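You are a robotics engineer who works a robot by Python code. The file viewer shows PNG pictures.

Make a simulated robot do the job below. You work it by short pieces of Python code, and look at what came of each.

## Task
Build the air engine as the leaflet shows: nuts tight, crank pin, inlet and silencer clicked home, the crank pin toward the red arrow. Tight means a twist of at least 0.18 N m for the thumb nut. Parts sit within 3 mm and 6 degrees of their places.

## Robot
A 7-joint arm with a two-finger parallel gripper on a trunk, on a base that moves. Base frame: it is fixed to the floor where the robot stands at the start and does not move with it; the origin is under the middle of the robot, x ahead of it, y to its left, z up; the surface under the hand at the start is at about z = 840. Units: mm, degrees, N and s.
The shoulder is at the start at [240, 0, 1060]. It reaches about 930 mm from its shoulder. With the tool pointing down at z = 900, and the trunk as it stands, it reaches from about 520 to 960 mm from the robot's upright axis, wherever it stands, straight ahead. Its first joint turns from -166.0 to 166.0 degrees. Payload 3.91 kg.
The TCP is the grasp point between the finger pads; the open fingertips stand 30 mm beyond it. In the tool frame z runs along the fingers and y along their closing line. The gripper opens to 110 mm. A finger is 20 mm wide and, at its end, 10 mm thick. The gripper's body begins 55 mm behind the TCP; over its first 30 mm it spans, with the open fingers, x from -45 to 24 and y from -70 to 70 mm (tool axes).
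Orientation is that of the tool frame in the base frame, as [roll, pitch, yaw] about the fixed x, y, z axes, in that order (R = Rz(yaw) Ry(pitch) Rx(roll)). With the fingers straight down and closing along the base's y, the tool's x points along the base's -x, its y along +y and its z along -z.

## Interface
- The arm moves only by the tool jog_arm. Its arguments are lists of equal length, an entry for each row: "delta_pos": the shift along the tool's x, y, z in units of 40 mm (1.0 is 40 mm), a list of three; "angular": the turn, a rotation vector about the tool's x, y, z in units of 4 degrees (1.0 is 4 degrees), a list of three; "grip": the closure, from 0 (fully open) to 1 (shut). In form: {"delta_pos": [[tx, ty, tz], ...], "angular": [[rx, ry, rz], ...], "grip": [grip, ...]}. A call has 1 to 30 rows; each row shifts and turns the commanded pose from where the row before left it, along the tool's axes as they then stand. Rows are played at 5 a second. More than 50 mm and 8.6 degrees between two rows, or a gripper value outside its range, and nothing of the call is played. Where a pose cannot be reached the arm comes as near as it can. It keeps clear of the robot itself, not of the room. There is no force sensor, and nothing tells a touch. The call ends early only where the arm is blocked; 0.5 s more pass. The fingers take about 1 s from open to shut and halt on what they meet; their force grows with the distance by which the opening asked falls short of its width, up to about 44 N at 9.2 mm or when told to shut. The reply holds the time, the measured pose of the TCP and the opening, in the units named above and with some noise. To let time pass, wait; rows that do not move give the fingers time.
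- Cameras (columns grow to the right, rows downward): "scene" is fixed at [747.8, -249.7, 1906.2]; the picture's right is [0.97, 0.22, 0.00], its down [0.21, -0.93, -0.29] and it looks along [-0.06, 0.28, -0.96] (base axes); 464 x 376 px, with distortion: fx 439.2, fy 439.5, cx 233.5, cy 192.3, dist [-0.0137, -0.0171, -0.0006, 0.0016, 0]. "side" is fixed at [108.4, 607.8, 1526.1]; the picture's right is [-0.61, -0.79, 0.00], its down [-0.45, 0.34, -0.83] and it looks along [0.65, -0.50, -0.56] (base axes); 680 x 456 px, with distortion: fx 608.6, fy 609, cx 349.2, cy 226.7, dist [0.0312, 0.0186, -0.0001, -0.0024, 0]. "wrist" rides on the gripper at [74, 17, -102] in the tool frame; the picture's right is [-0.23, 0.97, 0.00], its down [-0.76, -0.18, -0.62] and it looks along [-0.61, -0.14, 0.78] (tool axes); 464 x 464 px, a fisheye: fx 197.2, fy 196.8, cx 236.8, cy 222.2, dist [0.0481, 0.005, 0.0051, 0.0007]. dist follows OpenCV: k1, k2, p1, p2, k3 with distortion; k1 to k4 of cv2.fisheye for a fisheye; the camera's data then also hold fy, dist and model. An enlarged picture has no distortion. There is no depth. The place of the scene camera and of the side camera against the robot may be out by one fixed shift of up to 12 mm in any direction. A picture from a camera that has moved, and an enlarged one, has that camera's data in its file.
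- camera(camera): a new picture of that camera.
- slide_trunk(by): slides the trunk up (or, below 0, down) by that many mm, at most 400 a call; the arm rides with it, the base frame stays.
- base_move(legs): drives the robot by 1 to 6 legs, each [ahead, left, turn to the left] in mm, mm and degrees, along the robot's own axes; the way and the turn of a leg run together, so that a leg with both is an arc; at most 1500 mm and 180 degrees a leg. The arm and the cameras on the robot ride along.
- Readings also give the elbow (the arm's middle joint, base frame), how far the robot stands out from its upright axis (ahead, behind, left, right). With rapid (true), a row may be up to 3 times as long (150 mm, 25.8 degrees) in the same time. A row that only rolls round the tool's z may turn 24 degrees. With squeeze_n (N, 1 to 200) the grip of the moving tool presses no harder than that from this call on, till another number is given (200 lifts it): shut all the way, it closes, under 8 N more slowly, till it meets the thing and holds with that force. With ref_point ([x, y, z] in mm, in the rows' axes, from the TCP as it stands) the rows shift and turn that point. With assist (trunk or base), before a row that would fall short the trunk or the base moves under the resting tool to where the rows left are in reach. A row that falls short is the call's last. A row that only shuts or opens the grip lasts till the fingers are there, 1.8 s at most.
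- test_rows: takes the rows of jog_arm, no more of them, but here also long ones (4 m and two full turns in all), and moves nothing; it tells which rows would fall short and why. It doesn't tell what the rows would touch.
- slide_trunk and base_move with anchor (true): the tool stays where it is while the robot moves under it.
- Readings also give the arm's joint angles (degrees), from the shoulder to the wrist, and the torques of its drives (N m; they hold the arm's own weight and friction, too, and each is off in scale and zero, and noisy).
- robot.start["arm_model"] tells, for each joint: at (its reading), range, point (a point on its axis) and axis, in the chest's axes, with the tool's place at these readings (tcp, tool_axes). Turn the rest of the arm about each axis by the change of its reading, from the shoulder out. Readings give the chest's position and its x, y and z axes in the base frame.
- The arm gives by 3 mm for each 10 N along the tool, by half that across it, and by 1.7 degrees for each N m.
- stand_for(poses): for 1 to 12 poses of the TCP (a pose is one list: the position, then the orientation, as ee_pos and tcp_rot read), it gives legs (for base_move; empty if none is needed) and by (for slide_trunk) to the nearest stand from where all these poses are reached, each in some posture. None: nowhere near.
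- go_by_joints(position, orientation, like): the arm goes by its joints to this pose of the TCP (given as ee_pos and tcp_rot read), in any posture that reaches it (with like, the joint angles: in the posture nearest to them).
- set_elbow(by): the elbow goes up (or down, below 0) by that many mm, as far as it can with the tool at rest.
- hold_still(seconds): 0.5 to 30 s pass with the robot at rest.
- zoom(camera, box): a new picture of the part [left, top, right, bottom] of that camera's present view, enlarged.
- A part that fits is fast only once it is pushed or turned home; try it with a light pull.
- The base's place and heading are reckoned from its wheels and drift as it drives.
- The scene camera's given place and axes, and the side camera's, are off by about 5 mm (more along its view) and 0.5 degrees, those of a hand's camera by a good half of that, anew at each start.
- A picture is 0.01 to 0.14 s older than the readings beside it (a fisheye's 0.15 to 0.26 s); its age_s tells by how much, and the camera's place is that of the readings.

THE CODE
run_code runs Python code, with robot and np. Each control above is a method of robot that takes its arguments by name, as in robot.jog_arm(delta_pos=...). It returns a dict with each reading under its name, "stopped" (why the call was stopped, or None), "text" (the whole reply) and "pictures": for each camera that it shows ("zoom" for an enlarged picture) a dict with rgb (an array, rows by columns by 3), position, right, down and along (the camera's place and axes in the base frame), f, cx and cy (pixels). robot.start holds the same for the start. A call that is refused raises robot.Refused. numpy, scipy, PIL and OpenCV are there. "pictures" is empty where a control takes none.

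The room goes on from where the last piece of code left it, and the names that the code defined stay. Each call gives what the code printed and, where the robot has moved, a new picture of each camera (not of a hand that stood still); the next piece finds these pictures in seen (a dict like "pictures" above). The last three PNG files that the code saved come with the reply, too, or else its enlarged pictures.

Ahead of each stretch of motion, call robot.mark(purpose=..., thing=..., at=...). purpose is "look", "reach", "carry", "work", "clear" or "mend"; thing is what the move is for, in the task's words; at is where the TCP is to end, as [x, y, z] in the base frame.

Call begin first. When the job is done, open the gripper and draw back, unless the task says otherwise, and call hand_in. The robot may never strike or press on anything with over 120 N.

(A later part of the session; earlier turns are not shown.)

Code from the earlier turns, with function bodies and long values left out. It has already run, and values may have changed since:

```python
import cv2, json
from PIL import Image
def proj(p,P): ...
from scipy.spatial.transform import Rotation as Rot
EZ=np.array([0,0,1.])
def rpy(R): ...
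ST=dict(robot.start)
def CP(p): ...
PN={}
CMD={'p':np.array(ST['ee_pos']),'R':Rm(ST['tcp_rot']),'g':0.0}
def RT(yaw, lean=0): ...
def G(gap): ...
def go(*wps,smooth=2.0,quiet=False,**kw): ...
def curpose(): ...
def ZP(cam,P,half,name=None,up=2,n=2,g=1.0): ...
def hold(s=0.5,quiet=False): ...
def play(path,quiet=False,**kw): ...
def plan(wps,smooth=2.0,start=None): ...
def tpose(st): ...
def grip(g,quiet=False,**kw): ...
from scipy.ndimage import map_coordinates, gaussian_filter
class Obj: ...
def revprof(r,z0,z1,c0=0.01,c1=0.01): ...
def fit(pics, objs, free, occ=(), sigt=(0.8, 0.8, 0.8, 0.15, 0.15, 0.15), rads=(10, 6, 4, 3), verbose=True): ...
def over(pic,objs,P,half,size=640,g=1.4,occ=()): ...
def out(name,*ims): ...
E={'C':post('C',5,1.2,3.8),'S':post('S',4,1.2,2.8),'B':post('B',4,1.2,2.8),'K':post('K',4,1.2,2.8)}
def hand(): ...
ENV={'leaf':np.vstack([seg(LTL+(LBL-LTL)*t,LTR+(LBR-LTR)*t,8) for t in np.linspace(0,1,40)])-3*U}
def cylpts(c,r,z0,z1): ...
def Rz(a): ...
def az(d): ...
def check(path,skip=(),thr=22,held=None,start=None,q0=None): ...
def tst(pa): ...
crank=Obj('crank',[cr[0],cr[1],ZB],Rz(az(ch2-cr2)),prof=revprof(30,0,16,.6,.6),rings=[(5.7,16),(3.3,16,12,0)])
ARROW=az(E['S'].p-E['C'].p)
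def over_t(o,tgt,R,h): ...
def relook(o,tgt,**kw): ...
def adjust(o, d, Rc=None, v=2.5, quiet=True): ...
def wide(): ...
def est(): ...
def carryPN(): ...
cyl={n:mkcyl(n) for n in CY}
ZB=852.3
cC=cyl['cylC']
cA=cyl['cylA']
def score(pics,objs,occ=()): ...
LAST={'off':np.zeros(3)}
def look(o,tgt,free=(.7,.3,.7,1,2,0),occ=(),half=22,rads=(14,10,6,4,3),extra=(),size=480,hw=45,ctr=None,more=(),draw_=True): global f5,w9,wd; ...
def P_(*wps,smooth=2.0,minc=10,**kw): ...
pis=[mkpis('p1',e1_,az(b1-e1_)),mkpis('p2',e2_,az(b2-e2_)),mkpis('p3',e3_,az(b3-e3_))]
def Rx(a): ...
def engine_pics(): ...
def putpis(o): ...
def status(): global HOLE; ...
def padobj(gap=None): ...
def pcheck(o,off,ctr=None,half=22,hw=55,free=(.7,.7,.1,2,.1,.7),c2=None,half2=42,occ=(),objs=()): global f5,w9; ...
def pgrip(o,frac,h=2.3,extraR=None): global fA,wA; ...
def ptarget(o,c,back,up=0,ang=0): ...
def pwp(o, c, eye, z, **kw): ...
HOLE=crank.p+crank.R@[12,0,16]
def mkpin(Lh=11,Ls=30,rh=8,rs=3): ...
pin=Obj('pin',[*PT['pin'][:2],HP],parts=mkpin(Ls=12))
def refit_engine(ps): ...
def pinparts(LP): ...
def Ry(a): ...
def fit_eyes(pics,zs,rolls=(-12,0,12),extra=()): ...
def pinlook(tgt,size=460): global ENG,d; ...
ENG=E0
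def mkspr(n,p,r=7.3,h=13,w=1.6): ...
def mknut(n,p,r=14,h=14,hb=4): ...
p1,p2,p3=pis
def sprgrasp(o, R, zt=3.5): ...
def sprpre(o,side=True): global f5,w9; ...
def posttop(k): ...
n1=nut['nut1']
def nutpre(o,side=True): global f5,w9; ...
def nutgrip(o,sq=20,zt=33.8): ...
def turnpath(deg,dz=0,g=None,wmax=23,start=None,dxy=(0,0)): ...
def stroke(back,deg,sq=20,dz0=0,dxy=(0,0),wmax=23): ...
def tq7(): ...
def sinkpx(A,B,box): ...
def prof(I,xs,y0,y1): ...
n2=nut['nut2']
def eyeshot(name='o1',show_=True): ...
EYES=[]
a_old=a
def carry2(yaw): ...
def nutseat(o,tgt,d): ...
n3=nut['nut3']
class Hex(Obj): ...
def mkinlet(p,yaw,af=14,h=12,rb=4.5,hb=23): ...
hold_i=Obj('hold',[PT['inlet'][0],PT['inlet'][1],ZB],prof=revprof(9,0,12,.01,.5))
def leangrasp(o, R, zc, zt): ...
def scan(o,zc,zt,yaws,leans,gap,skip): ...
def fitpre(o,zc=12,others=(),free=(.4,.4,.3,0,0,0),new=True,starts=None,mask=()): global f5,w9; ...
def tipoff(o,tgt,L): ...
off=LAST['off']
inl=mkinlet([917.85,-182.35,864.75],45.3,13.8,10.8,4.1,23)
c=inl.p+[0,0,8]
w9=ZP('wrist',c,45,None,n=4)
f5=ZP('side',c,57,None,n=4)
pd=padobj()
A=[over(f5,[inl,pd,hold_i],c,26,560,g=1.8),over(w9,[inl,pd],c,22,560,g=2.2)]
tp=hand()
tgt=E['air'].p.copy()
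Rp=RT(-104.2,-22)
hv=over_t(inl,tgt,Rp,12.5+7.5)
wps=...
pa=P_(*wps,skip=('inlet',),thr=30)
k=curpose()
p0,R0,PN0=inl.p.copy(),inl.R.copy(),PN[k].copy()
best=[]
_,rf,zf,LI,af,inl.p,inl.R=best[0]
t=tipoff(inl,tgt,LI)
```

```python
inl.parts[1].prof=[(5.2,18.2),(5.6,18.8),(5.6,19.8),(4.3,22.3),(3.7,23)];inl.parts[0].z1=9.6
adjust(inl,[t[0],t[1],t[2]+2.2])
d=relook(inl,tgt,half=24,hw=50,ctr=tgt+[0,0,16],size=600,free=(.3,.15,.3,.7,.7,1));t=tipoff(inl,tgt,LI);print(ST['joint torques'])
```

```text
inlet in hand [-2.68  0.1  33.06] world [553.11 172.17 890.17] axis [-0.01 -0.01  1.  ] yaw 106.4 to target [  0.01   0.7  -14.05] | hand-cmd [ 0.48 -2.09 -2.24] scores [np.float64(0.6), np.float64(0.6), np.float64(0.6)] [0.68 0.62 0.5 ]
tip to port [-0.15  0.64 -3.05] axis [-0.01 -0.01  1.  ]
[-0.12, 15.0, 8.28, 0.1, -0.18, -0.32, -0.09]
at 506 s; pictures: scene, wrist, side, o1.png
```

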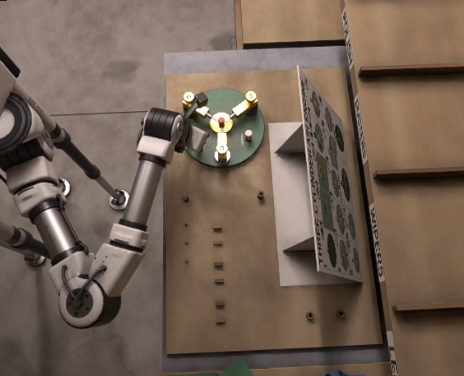

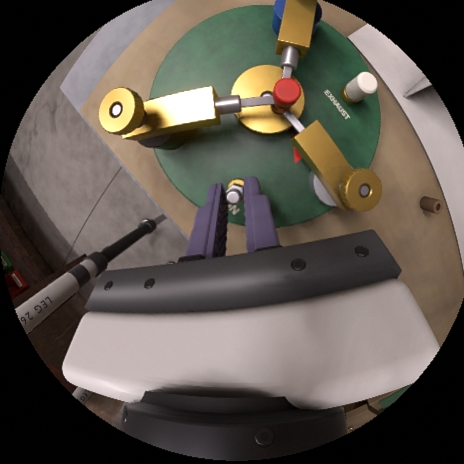

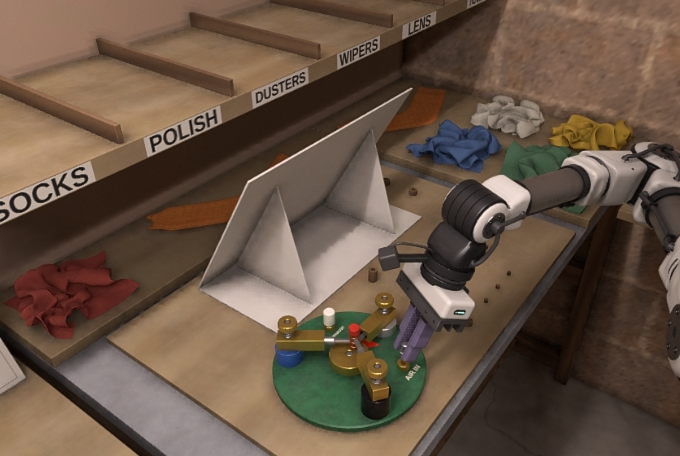

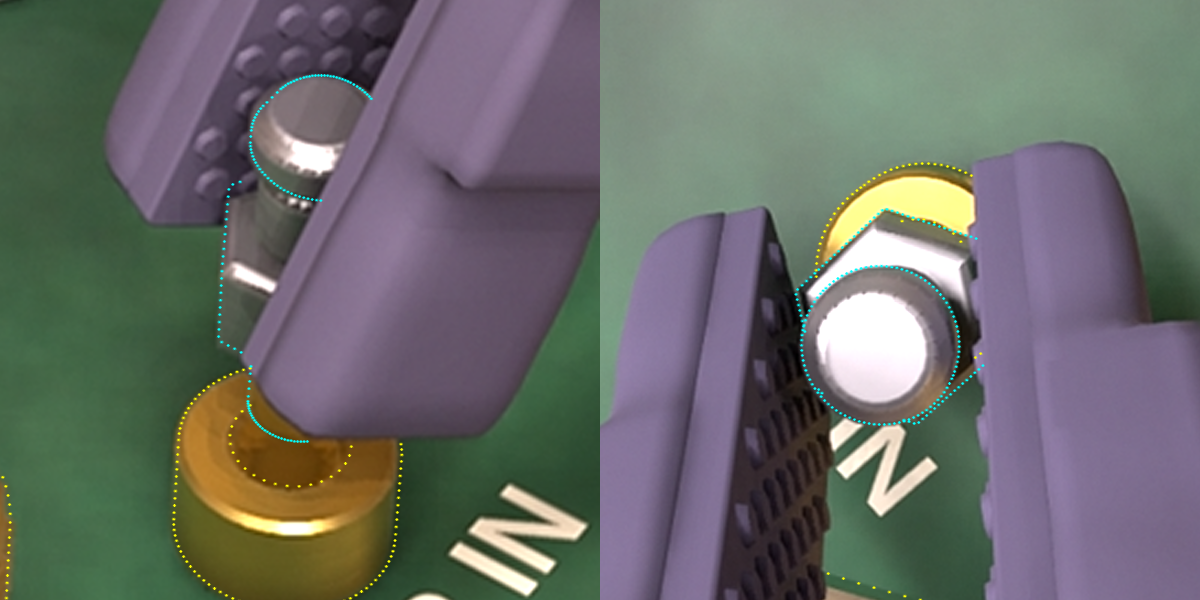

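```python
p0=CMD['p'].copy()
go(dict(p=p0+[t[0],t[1],-1.2],v=1.2),dict(p=p0+[t[0],t[1],t[2]-4.3],v=2.2),smooth=1)
d=relook(inl,tgt,half=24,hw=50,ctr=tgt+[0,0,12],size=600,free=(.3,.15,.3,.7,.7,1));t=tipoff(inl,tgt,LI);print(ST['joint torques'])
```

```text
t 507.6 pos [549.7 164.7 913.6] err [-0.06 -0.49 -3.06] [ 0.1  -0.02  0.1 ] cam [-0.3 -2.7 -0.2] gap 14.3 q [53.0, 88.1, -81.1, 141.0, -89.1, 75.5, 12.6] tq [0.27, 14.47, 8.08, 0.63, -0.24, -0.37, -0.05] elb [486.2, -264.7, 1053.7] 
inlet in hand [-2.64  0.14 32.97] world [552.96 173.32 881.57] axis [-0.02 -0.    1.  ] yaw 106.4 to target [ 0.16 -0.46 -5.45] | hand-cmd [ 0.44 -1.55 -3.59] scores [np.float64(0.6), np.float64(0.6), np.float64(0.61)] [0.68 0.64 0.52]
tip to port [-0.02 -0.5   5.55] axis [-0.02 -0.    1.  ]
[0.03, 14.6, 8.62, 0.2, -0.21, -0.24, 0.01]
at 508 s; pictures: scene, wrist, side, o1.png
```

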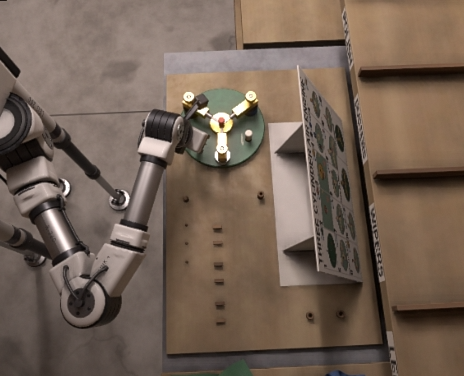

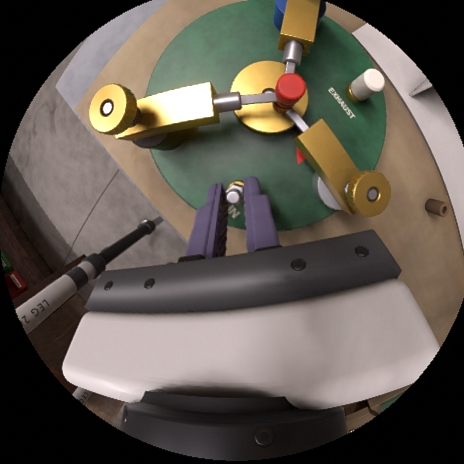

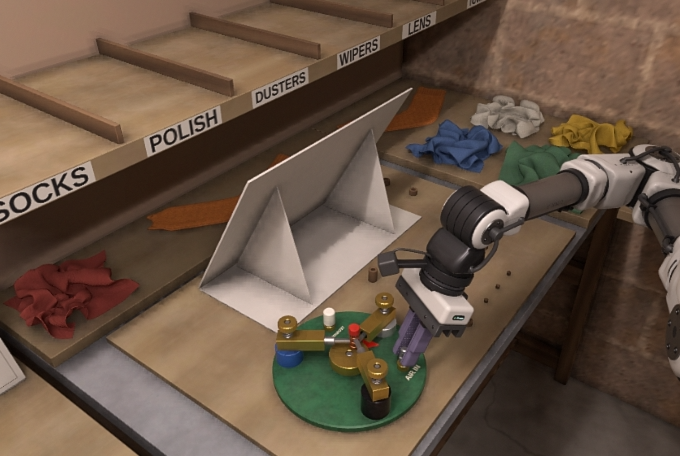

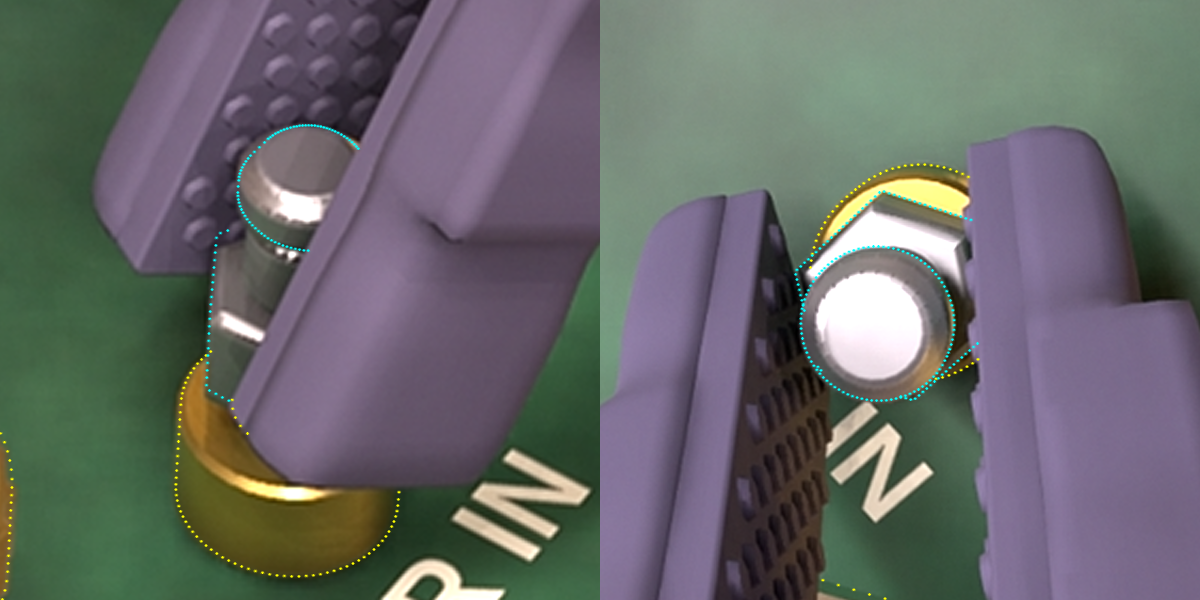

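```python
robot.mark(purpose='work',thing='inlet',at=(CMD['p']+[0,0,-8]).round(1).tolist())
p0=CMD['p'].copy();aw=CMD['R'][:,2].copy();aw[2]=0;aw/=np.linalg.norm(aw);off0=LAST['off'].copy()
pS=p0+[0,-.35,-5.0]
go(dict(p=pS,v=3),dict(p=pS+[0,0,-8.7]+aw*1.5,v=2.5),smooth=1)
LAST['off']=off0+[0,0,8.7]-aw*1.5
d=relook(inl,tgt,half=24,hw=50,ctr=tgt+[0,0,10],size=600,free=(.5,.2,.7,1,1,1));print(ST['joint torques'])
fP=f5
```

```text
t 509.6 pos [549.3 162.6 907.4] err [-0.83 -3.7   4.44] [ 0.35 -0.66 -0.13] cam [ 0.7 -1.4  0.3] gap 14.3 q [53.1, 87.8, -82.2, 141.2, -90.6, 74.9, 12.8] tq [-1.64, 12.05, -1.66, 1.37, 0.27, 0.44, -0.12] elb [483.3, -263.6, 1052.6] 
inlet in hand [-2.63  0.16 32.82] world [553.37 173.01 877.13] axis [-0.02 -0.01  1.  ] yaw 106.4 to target [-0.25 -0.14 -1.02] | hand-cmd [ 0.15 -3.13  5.44] scores [np.float64(0.61), np.float64(0.61), np.float64(0.43)] [0.69 0.64 0.5 ]
[-1.68, 12.02, -0.76, 0.81, 0.42, 0.42, -0.12]
at 510 s; pictures: scene, wrist, side, o1.png
```

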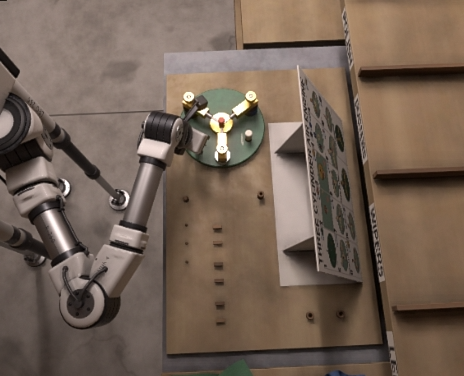

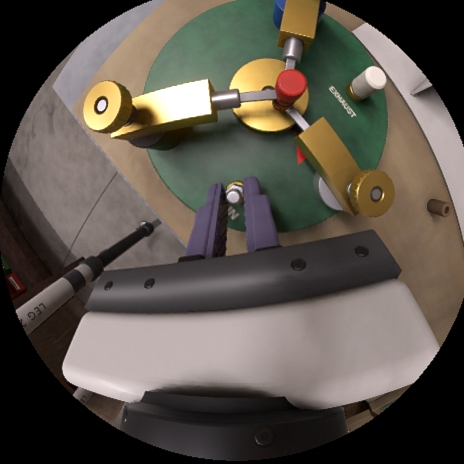

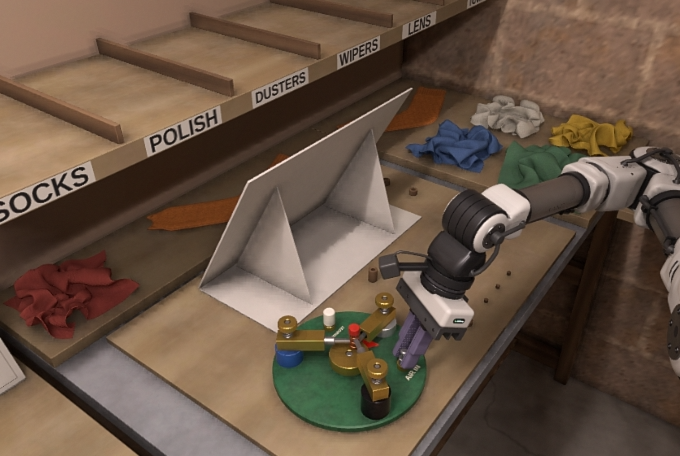

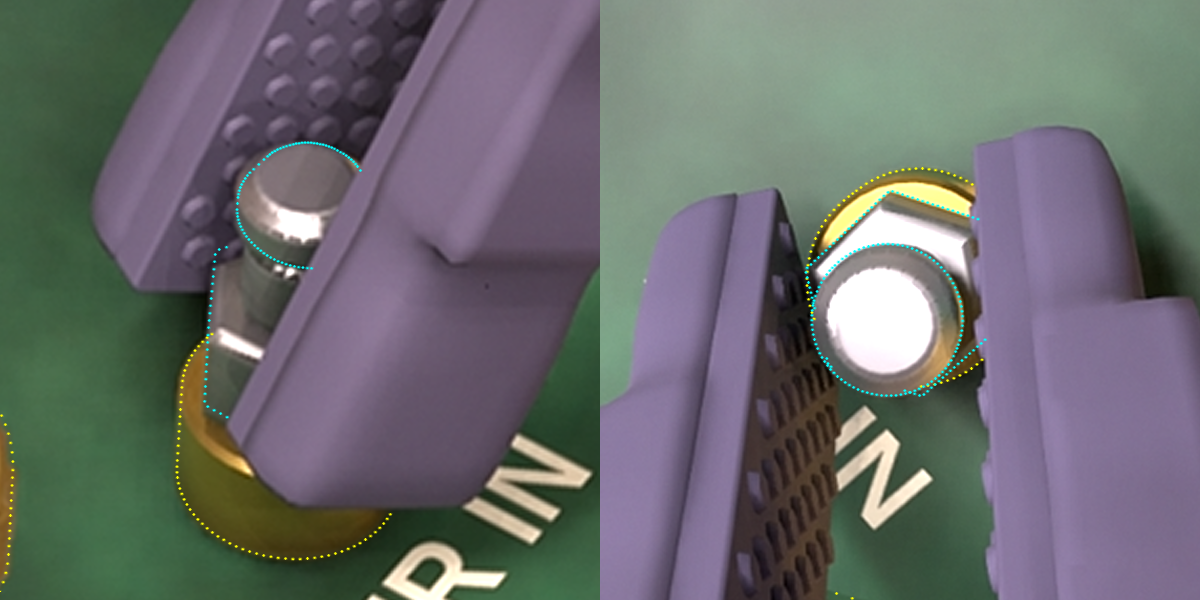

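```python
pz=pS+[0,0,.5]
go(dict(p=pz,v=5),dict(p=pz+[0,0,3.0]-aw*.5,v=2.5),smooth=1)
LAST['off']=off0-[0,0,3]+aw*.5
d=relook(inl,tgt,half=24,hw=50,ctr=tgt+[0,0,10],size=600,free=(.5,.2,.7,1,1,1),draw_=False);print(ST['joint torques'])
out('o2',over(fP,[],tgt+[0,0,10],20,600,g=1.5),over(f5,[],tgt+[0,0,10],20,600,g=1.5))
```

```text
t 511.4 pos [549.5 162.8 907.4] err [-0.14 -1.56 -7.76] [-0.14 -0.16 -0.07] cam [ 0.2 -1.3  1.4] gap 14.3 q [52.9, 87.2, -81.8, 141.2, -90.5, 75.9, 12.9] tq [-0.98, 13.85, 9.54, 1.07, 0.22, -0.9, 0.0] elb [486.1, -266.9, 1047.9] 
inlet in hand [-1.91  0.27 31.33] world [553.39 173.08 879.11] axis [-0.01 -0.    1.  ] yaw 106.4 to target [-0.28 -0.21 -2.99] | hand-cmd [ 0.76 -0.92 -6.33] scores [np.float64(0.59), np.float64(0.6), np.float64(0.62)] [0.65 0.71 0.5 ]
[-0.76, 14.3, 10.33, 1.29, 0.29, -0.9, -0.03]
at 512 s; pictures: scene, wrist, side, o2.png
```

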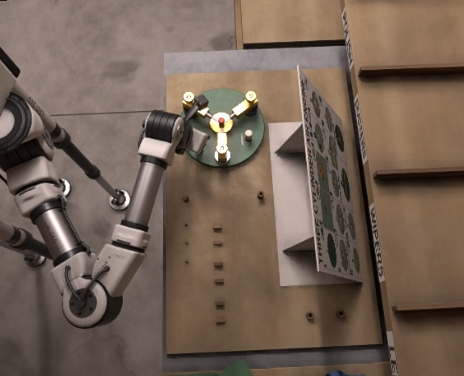

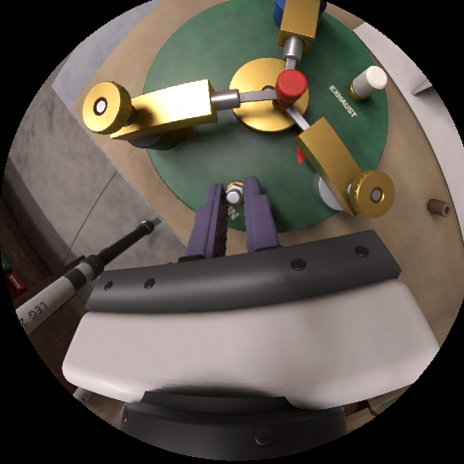

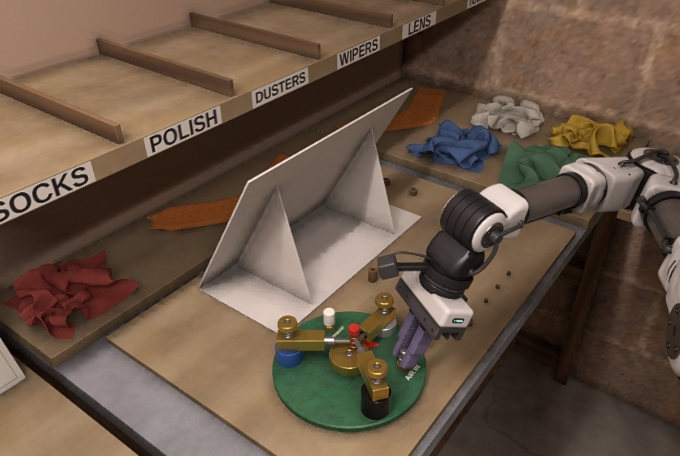

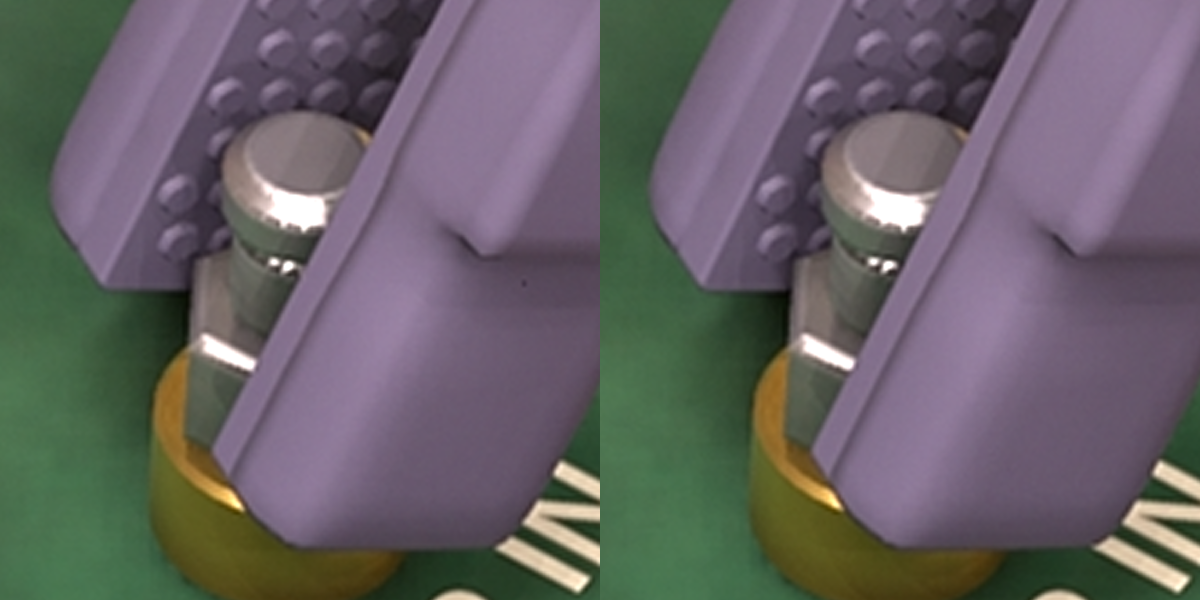

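```python
k=curpose();c=HOLE+[0,0,16]
w9=ZP('wrist',c,45,None,n=4);a,b=eyeshot(show_=False);a['hand']=True;wd=wide();ea,eb,ec=engine_pics()
for o,z in zip(pis,(6.1,13.6,21.6)): o.p=HOLE+[.3,-.1,z]
p2.R=Rz(52.6)@Ry(-2.6)@Rx(0);p3.R=Rz(160.6)@Ry(-3.4)@Rx(-10)
for o in (cA,cC): o.R=Rz(rpy(o.R)[2])
fit([ea,eb,ec],[o for o in ENG if o not in (n1,n2,n3)],{**{o:(.4,.4,.3,1,1,1) for o in cyl.values()},pin:(.5,.5,.5,.3,.3,0),crank:(.2,.2,.1,0,0,0)},sigt=None,rads=(8,5,3),verbose=False)
fit(wd+[w9],[o for o in ENG if o not in pis],{pin:(.01,.01,.01,0,0,0)},sigt=(2,2,2,.2,.2,.2),rads=(10,6,4,3),verbose=False,occ=pis)
for r0 in (-14,-8,0):
    p3.R=Rz(160.6)@Ry(-3.4)@Rx(r0)
    fit([w9,a,b],pis,{o:(.5,.5,1,5,1,.5) for o in pis},sigt=None,rads=(8,5,3),verbose=False,occ=list(cyl.values())+[pin]);print(r0,score([w9,a,b],[p3],occ=[pin,p1,p2,cC]).round(2));status()
print('pin',pin.p,az(pin.p-E['C'].p),az(pin.p-crank.p),ARROW)
out('o1',over(a,pis,c,24,700,g=1.8,occ=[pin]+list(cyl.values())),over(w9,pis,c,30,700,g=1.6,occ=[pin]+list(cyl.values())))
out('o2',over(a,[],c,24,700,g=1.8),over(w9,[],c,30,700,g=1.6))
```

```text
-14 [0.77 0.68 0.73]
crank [607.85 229.66 869.73] -74.0 [('cylA', [0.4, 0.2, -127.9]), ('cylB', [0.2, 0.3, 104.3]), ('cylC', [0.5, -0.1, -20.4])] [('p1', [0.66, 0.07, 5.78], [5.0, -0.4, -74.7]), ('p2', [0.08, -0.34, 13.61], [0.2, -2.3, 52.9]), ('p3', [0.58, -0.28, 21.68], [-13.5, -3.4, 160.8])]
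-8 [0.82 0.56 0.8 ]
crank [607.85 229.66 869.73] -74.0 [('cylA', [0.4, 0.2, -127.9]), ('cylB', [0.2, 0.3, 104.3]), ('cylC', [0.5, -0.1, -20.4])] [('p1', [0.66, 0.07, 5.77], [5.7, -0.2, -74.6]), ('p2', [0.0, -0.36, 13.65], [0.4, -2.3, 52.9]), ('p3', [0.65, -0.22, 21.94], [-8.6, -3.1, 160.8])]
0 [0.81 0.53 0.78]
crank [607.85 229.66 869.73] -74.0 [('cylA', [0.4, 0.2, -127.9]), ('cylB', [0.2, 0.3, 104.3]), ('cylC', [0.5, -0.1, -20.4])] [('p1', [0.66, 0.07, 5.77], [5.9, -0.2, -74.6]), ('p2', [-0.01, -0.36, 13.68], [0.5, -2.3, 52.9]), ('p3', [0.66, -0.21, 21.81], [-7.7, -3.5, 160.9])]
pin [611.47 218.   876.08] -70.91601271296075 -72.76645604364566 -74.13152781614565
at 512 s; pictures: o1.png, o2.png
```

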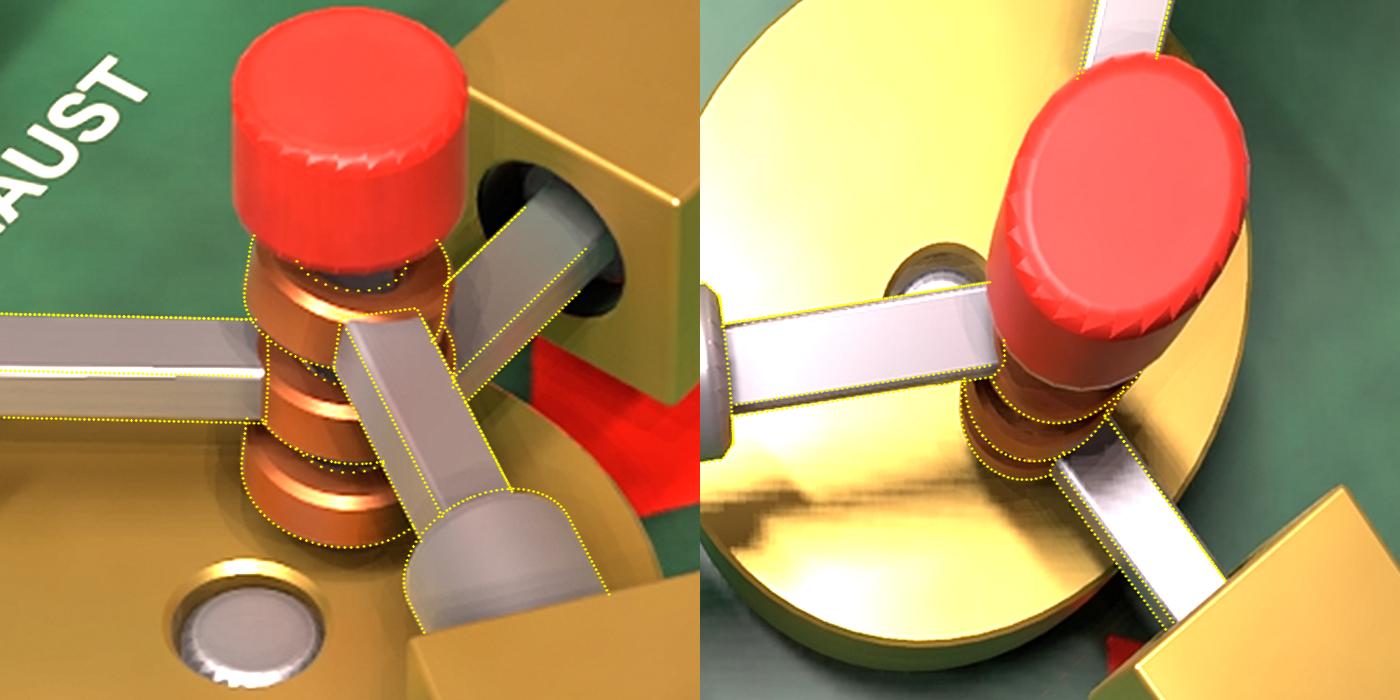

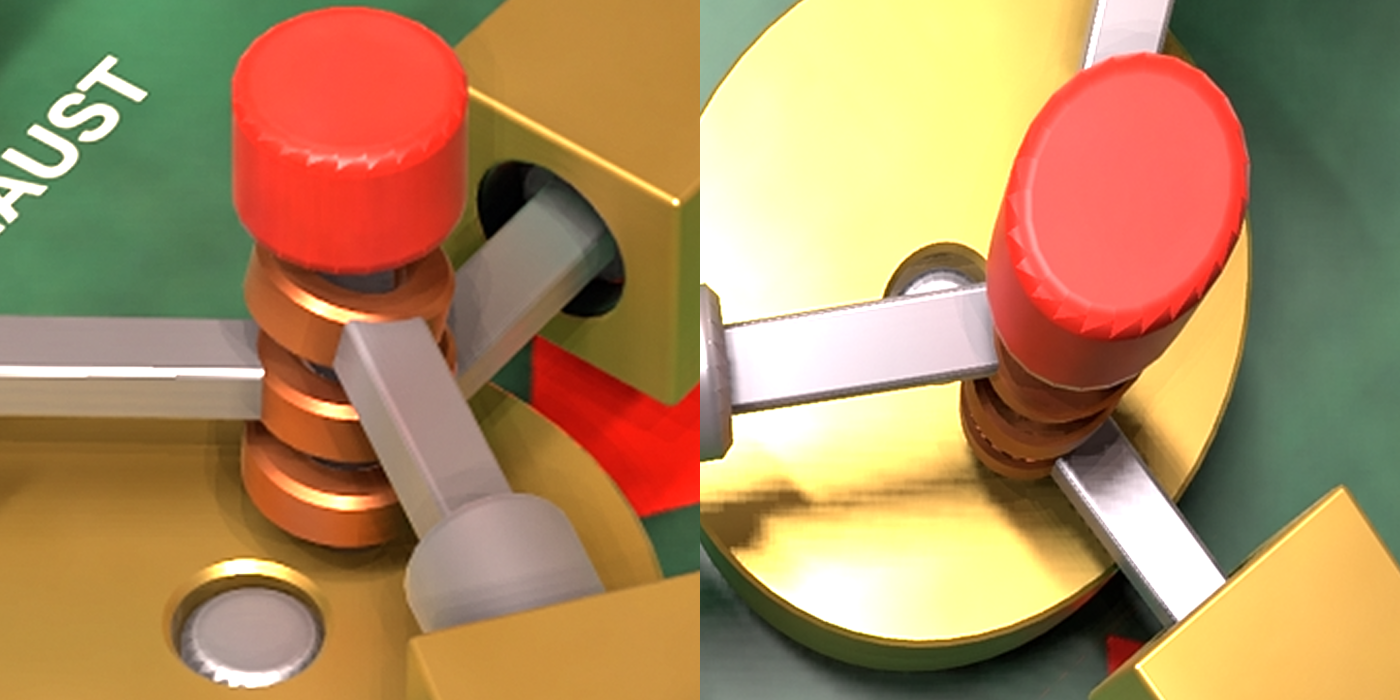

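```python
ser=[(231,a_old)]+[(t_,a_) for t_,a_,b_ in EYES]
ims=[]
for t_,a_ in ser:
    a2=dict(a_);a2['hand']=False
    im=over(a2,[],HOLE+[2,-6,12],19,600,g=1.9);cv2.putText(im,str(t_),(10,30),0,1,(255,255,255),2);ims.append(im)
Image.fromarray(np.vstack([np.hstack(ims[:3]),np.hstack(ims[3:6])])).save('o1.png')
```

```text
at 512 s; pictures: o1.png
```

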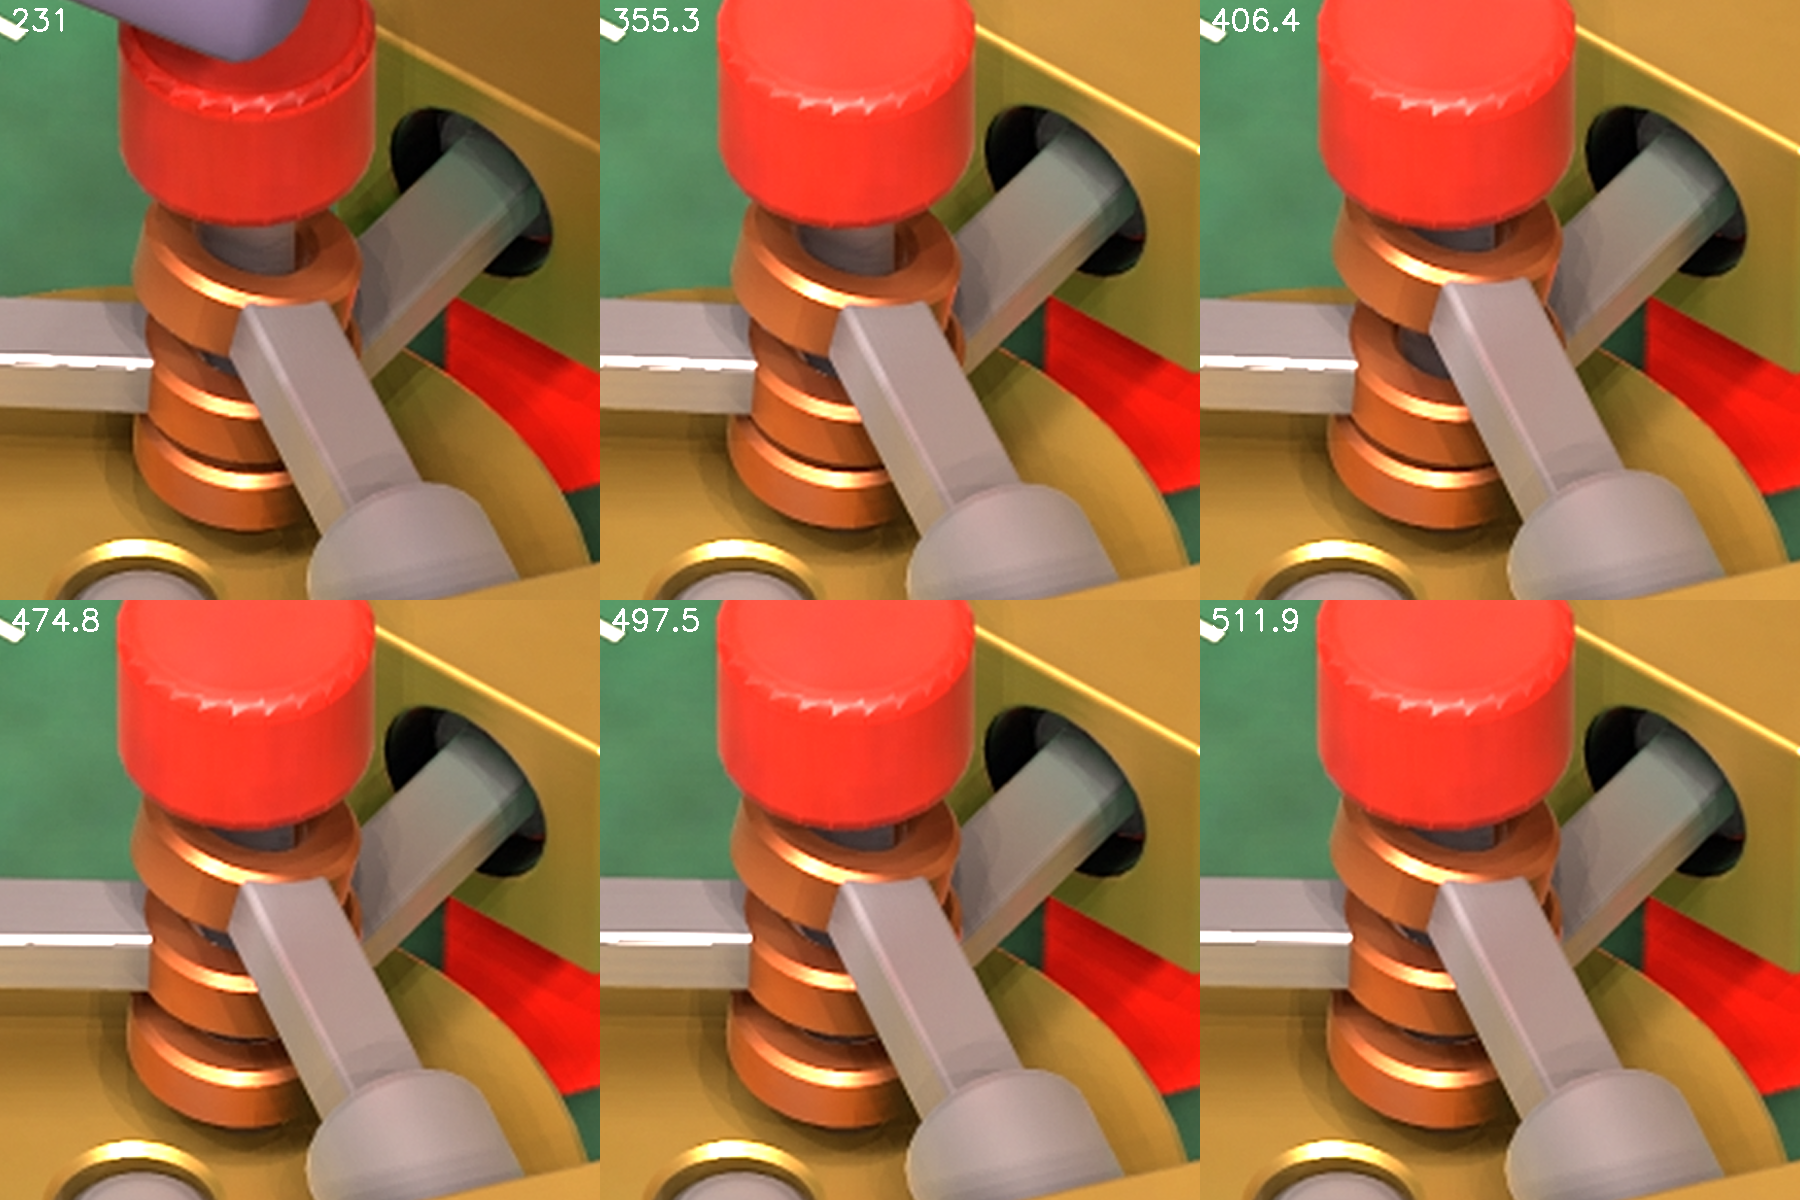

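```python
import matplotlib
matplotlib.use('Agg');import matplotlib.pyplot as plt
def rodprof(pic,o,x0,x1):
    q=CP(pic);ax=o.R[:,0];c=o.p+ax*(x0+x1)/2;v=c-q['position'];v-=ax*(v@ax);v/=np.linalg.norm(v);n=np.cross(ax,v)
    if n[2]<0: n=-n
    s=np.arange(-6,6,.05);X=np.linspace(x0,x1,25)
    P=o.p+X[:,None,None]*ax+s[None,:,None]*n;u=proj(q,P.reshape(-1,3))
    I=np.stack([map_coordinates(pic['rgb'][...,k].astype(float),[u[:,1],u[:,0]],order=1) for k in range(3)],-1).reshape(len(X),len(s),3).mean(0)
    y=np.cross(EZ,ax);y/=np.linalg.norm(y);z=np.cross(ax,y)
    return s,I,(n@y,n@z)
fig,axs_=plt.subplots(3,2,figsize=(16,11))
for i,(o,x0,x1) in enumerate(((p1,12,17),(p2,12,24),(p3,12,22))):
    for t_,a_ in (ser[0],ser[2],ser[5]):
        s,I,nn=rodprof(a_,o,x0,x1);axs_[i,0].plot(s,I.sum(1),label=str(t_));g=np.linalg.norm(np.gradient(gaussian_filter(np.sqrt(I),(1.5,0)),axis=0),axis=1);axs_[i,1].plot(s,g)
        pk=[j for j in range(1,len(g)-1) if g[j]>g[j-1] and g[j]>=g[j+1] and g[j]>.025];print(o.name,t_,np.round(nn,3),[(round(s[j],2),round(g[j],2)) for j in pk])
    axs_[i,0].legend();axs_[i,0].set_title(o.name);axs_[i,0].grid();axs_[i,1].grid()
plt.tight_layout();plt.savefig('o1.png',dpi=90)
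```

```text
Traceback (most recent call last):
  File "code198", line 1, in <module>
    import matplotlib
ModuleNotFoundError: No module named 'matplotlib'
at 512 s; pictures: none, as the robot has not moved
```

```python
def rodprof(pic,o,x0,x1):
    q=CP(pic);ax=o.R[:,0];c=o.p+ax*(x0+x1)/2;v=c-q['position'];v-=ax*(v@ax);v/=np.linalg.norm(v);n=np.cross(ax,v)
    y=np.cross(EZ,ax);y/=np.linalg.norm(y);z=np.cross(ax,y)
    if n@z<0: n=-n
    s=np.arange(-6,6,.02);X=np.linspace(x0,x1,25)
    P=o.p+X[:,None,None]*ax+s[None,:,None]*n;u=proj(q,P.reshape(-1,3))
    I=np.stack([map_coordinates(pic['rgb'][...,k].astype(float),[u[:,1],u[:,0]],order=1) for k in range(3)],-1).reshape(len(X),len(s),3).mean(0)
    return s,I,(n@y,n@z)
rows=[]
for i,(o,x0,x1) in enumerate(((p1,12,17),(p2,12,24),(p3,12,22))):
    r_=[]
    for t_,a_ in (ser[0],ser[2],ser[5]):
        s,I,nn=rodprof(a_,o,x0,x1);g=np.linalg.norm(np.gradient(gaussian_filter(np.sqrt(I),(4,0)),axis=0),axis=1)*2.5
        pk=[j for j in range(1,len(g)-1) if g[j]>g[j-1] and g[j]>=g[j+1] and g[j]>.03];print(o.name,t_,np.round(nn,3),[(round(float(s[j]),2),round(float(g[j]),2)) for j in pk])
        im=np.tile(np.clip(I*1.8,0,255).astype(np.uint8)[None],(200,1,1)).copy()
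        cv2.polylines(im,[np.c_[np.arange(len(s)),200-np.clip(I.mean(1),0,199)].astype(np.int32)],False,(255,255,0),1)
        for x in range(-6,6): cv2.line(im,(int((x+6)*50),0),(int((x+6)*50),10),(0,0,0))
        r_.append(im)
    rows.append(np.vstack(r_))
out('o1',*rows)
```

```text
p1 231 [0.86 0.51] [(-5.86, 0.09), (-5.58, 0.16), (-4.12, 0.06), (-3.82, 0.8), (-3.48, 0.05), (-2.28, 0.12), (-1.6, 0.13), (-0.6, 0.04), (0.34, 0.06), (0.54, 0.06), (1.16, 0.07), (2.0, 0.09), (2.38, 0.04), (2.78, 0.04), (3.24, 0.11), (3.6, 0.03), (4.08, 0.16), (4.72, 0.04), (5.2, 0.07), (5.44, 0.06), (5.86, 0.08)]
p1 406.4 [0.86 0.51] [(-5.88, 0.1), (-5.58, 0.1), (-5.22, 0.16), (-4.3, 0.04), (-4.06, 0.03), (-3.52, 0.88), (-3.18, 0.06), (-2.02, 0.11), (-1.82, 0.1), (-1.4, 0.1), (-0.4, 0.04), (0.06, 0.03), (0.72, 0.04), (1.06, 0.05), (1.18, 0.05), (1.76, 0.05), (1.94, 0.05), (2.22, 0.06), (2.46, 0.05), (3.04, 0.21), (3.86, 0.08), (4.48, 0.04), (5.48, 0.18), (5.84, 0.12)]
p1 511.9 [0.86 0.51] [(-5.86, 0.13), (-5.14, 0.15), (-3.7, 0.1), (-3.44, 0.89), (-3.08, 0.05), (-1.96, 0.09), (-1.46, 0.06), (-1.08, 0.06), (0.1, 0.07), (0.86, 0.08), (1.7, 0.03), (1.88, 0.04), (2.4, 0.06), (2.68, 0.06), (3.18, 0.18), (3.86, 0.08), (4.42, 0.04), (5.54, 0.2), (5.86, 0.12)]
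p2 231 [-0.7   0.71] [(-5.9, 0.03), (-4.54, 0.7), (-4.1, 0.04), (-2.3, 0.06), (-1.68, 1.03), (-1.28, 1.75), (-0.94, 0.1), (2.26, 0.52)]
p2 406.4 [-0.7   0.71] [(-5.86, 0.04), (-4.64, 0.73), (-4.2, 0.03), (-2.4, 0.07), (-1.82, 1.11), (-1.42, 1.74), (-1.06, 0.11), (2.14, 0.48)]
p2 511.9 [-0.7   0.71] [(-5.78, 0.08), (-5.42, 0.03), (-5.08, 0.14), (-4.74, 0.03), (-4.32, 0.03), (-3.34, 0.63), (-2.92, 0.04), (-2.4, 0.03), (-1.48, 0.03), (-0.98, 0.11), (-0.62, 1.15), (0.02, 1.71), (0.38, 0.09), (3.44, 0.52)]
p3 231 [0.94 0.34] [(-5.12, 0.12), (-4.62, 0.18), (-4.3, 0.19), (-3.98, 0.92), (-3.64, 0.04), (-1.98, 0.12), (-1.68, 0.1), (-1.32, 0.17), (3.02, 0.82), (3.38, 0.11), (4.12, 0.06), (5.3, 0.05)]
p3 406.4 [0.94 0.34] [(-5.52, 0.09), (-5.14, 0.09), (-4.12, 0.16), (-3.74, 0.19), (-3.42, 1.06), (-1.44, 0.11), (-1.1, 0.15), (-0.76, 0.18), (3.6, 0.86), (3.94, 0.11), (4.72, 0.06), (5.86, 0.04)]
p3 511.9 [0.94 0.34] [(-5.68, 0.17), (-5.24, 0.06), (-5.02, 0.06), (-4.22, 0.16), (-3.84, 0.09), (-3.52, 1.26), (-3.16, 0.04), (-1.52, 0.11), (-1.18, 0.16), (-0.84, 0.2), (3.52, 0.77), (3.86, 0.06), (4.62, 0.05), (5.7, 0.04), (5.74, 0.04)]
at 512 s; pictures: o1.png
```

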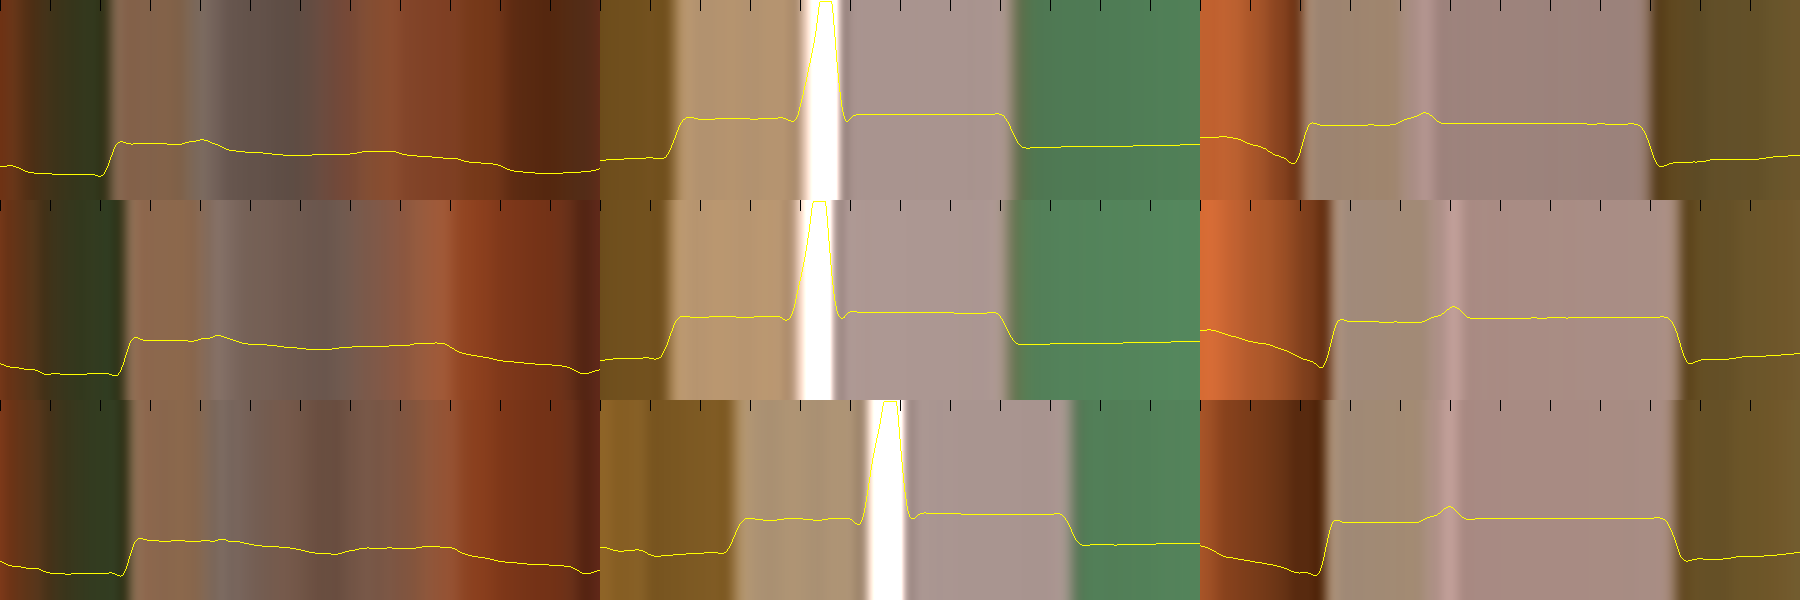

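```python
r_=[]
for t_,a_,x0,x1 in [(t_,a_,19.5,23) for t_,a_ in (ser[0],ser[2],ser[3],ser[5])]+[('wrist',w9,12,18)]:
    s,I,nn=rodprof(a_,p1,x0,x1);g=np.linalg.norm(np.gradient(gaussian_filter(np.sqrt(I),(4,0)),axis=0),axis=1)*2.5
    pk=[j for j in range(1,len(g)-1) if g[j]>g[j-1] and g[j]>=g[j+1] and g[j]>.05];print(t_,np.round(nn,3),[(round(float(s[j]),2),round(float(g[j]),2)) for j in pk])
    im=np.tile(np.clip(I*1.8,0,255).astype(np.uint8)[None],(160,1,1)).copy()
    cv2.polylines(im,[np.c_[np.arange(len(s)),160-np.clip(I.mean(1),0,159)].astype(np.int32)],False,(255,255,0),1)
    for x in range(-6,6): cv2.line(im,(int((x+6)*50),0),(int((x+6)*50),10),(0,0,0))
    r_.append(im)
out('o1',np.vstack(r_))
```

```text
231 [0.86 0.51] [(-5.52, 0.12), (-4.98, 0.07), (-4.66, 0.07), (-4.12, 0.09), (-3.8, 0.83), (-2.26, 0.17), (-1.92, 0.07), (-1.62, 0.1), (3.22, 1.21), (3.84, 0.17), (4.98, 0.25), (5.74, 0.24)]
406.4 [0.86 0.51] [(-5.24, 0.22), (-4.56, 0.07), (-4.06, 0.07), (-3.84, 0.1), (-3.54, 1.01), (-2.02, 0.23), (-1.72, 0.17), (-1.22, 0.05), (3.48, 1.35), (4.0, 0.15), (5.22, 0.21), (5.74, 0.22)]
474.8 [0.86 0.51] [(-5.9, 0.08), (-5.16, 0.25), (-4.54, 0.07), (-4.06, 0.06), (-3.8, 0.09), (-3.44, 0.99), (-1.88, 0.21), (-1.64, 0.17), (3.56, 1.28), (3.94, 0.14), (4.22, 0.16), (4.82, 0.07), (5.3, 0.22), (5.76, 0.21)]
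511.9 [0.86 0.51] [(-5.88, 0.08), (-5.16, 0.25), (-4.46, 0.07), (-3.78, 0.08), (-3.44, 1.01), (-3.1, 0.06), (-1.94, 0.19), (-1.62, 0.17), (3.56, 1.28), (3.92, 0.12), (4.2, 0.17), (4.76, 0.06), (5.32, 0.23), (5.78, 0.21)]
wrist [0.95 0.31] [(-5.82, 0.07), (-5.28, 0.08), (-4.66, 0.25), (-4.28, 0.27), (-3.44, 0.08), (-3.12, 0.85), (-2.22, 0.9), (-1.88, 1.42), (-1.6, 0.36), (3.14, 1.67), (3.56, 0.37), (3.88, 0.08), (5.02, 0.12), (5.56, 0.13), (5.84, 0.05)]
at 512 s; pictures: o1.png
```

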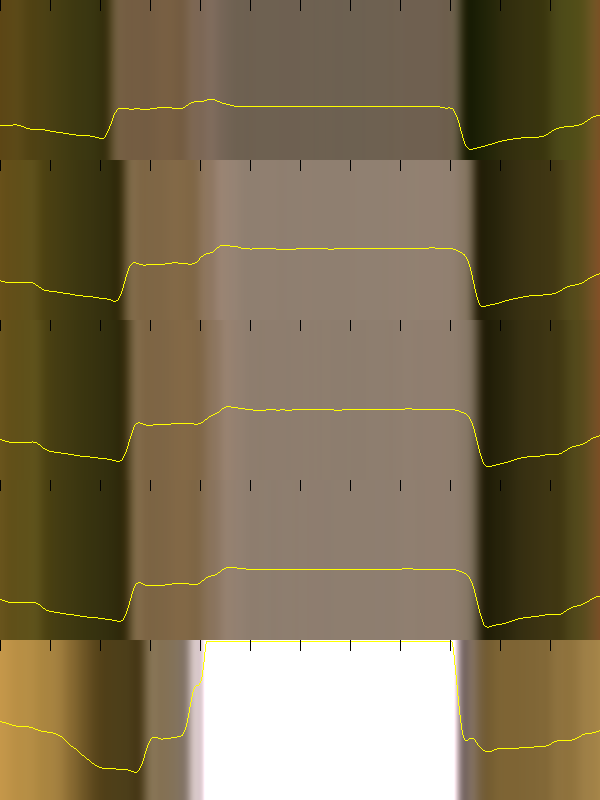

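```python
go(dict(p=pz,v=3),smooth=1,quiet=True)
inl.tool=False;inl.p=tgt+[0,0,1.0];inl.R=Rz(106.4);ENG.append(inl);ENV['air']=cylpts(tgt,9,866,900)
p3.p=HOLE+[.58,-.26,21.7];p3.R=Rz(160.8)@Ry(-3.3)@Rx(-12.5)
ax3=p3.R[:,0];cg=p3.p+ax3*28.5
R0=Rot.from_rotvec(ax3*np.radians(-13)).as_matrix()@RT(az(ax3)-180,0);tg=cg-R0[:,2]*26.5;hv=tg-R0[:,2]*14
C0=dict(CMD);CMD['g']=G(26)
up=CMD['p']-CMD['R'][:,2]*16+[0,0,16]
wps=[dict(p=up,v=16,w=8.4),dict(p=[565,185,972],R=RT(-65,-14),v=30,w=8.4),dict(p=hv-R0[:,2]*14,R=R0,g=G(22),v=24,w=8.4),dict(p=hv,v=10)]
pa=P_(*wps,skip=('air','p3'),thr=30);tst(pa)
CMD.update(C0)
robot.mark(purpose='clear',thing='inlet',at=up.round(1).tolist())
grip(G(26),quiet=True)
robot.mark(purpose='mend',thing='piston',at=tg.round(1).tolist())
play(pa);hold(quiet=True)
def p3look(free=(.2,.2,.2,1,.3,.2)):
    global w9,f5
    k=carryPN();w9=ZP('wrist',cg,50,None);f5=ZP('side',cg,57,None);wd=wide();pd=padobj();res=[];e0=tpose(ST)[0];p0,R0_=p3.p.copy(),p3.R.copy()
    for st in (CMD['p']+[0,-1,-1.5],est()[0]):
        p3.p,p3.R=p0.copy(),R0_.copy();PN[k]=np.r_[st-e0,0,0,0]
        fit(wd+[w9,f5],ENG+[pd],{p3:free},sigt=(2,2,2,.18,.18,.18),rads=(14,10,6,4,3),verbose=False);res.append((score(wd+[w9,f5],ENG+[pd]).mean(),PN[k].copy(),p3.p.copy(),p3.R.copy()))
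    _,PN[k],p3.p,p3.R=max(res,key=lambda r_:r_[0])
    tp=hand();e=tp[1].T@(p3.p+p3.R[:,0]*28.5-tp[0]);print([round(r_[0],2) for r_ in res],'hand-cmd',tp[0]-CMD['p'],'piston in hand',e,rpy(p3.R),p3.p-HOLE)
    out('o1',over(f5,[p3,pd,cC],cg,35,600,g=1.8,occ=[pin]),over(w9,[p3,pd,cC],cg,35,600,g=2,occ=[pin]));return e
e=p3look()
```

```text
16 rows; ik 0.0 q [ 35.  90. -76. 128. -86.  89. -67.] q7 -67 13 elbow [ 554. -178. 1073.] {'fing/cylC': (5, 15), 'fing/cpin': (11, 14)}
every row is in reach
t 516.8 pos [581.8 218.1 945.6] err [ 0.01 -0.59 -2.96] [-0.03  0.14 -0.06] cam [ 0.7 -0.7 -0.3] gap 22.1 q [35.4, 90.6, -76.4, 128.1, -86.1, 88.3, -66.8] tq [0.05, 16.31, 9.68, -0.62, -0.08, -0.05, -0.04] elb [552.2, -180.0, 1075.8] 
[np.float64(0.63), np.float64(0.63)] hand-cmd [ 0.2  -1.14 -3.16] piston in hand [ 0.29  1.56 37.62] [-12.83  -3.44 160.74] [ 0.64 -0.36 21.66]
at 517 s; pictures: scene, wrist, side, o1.png
```

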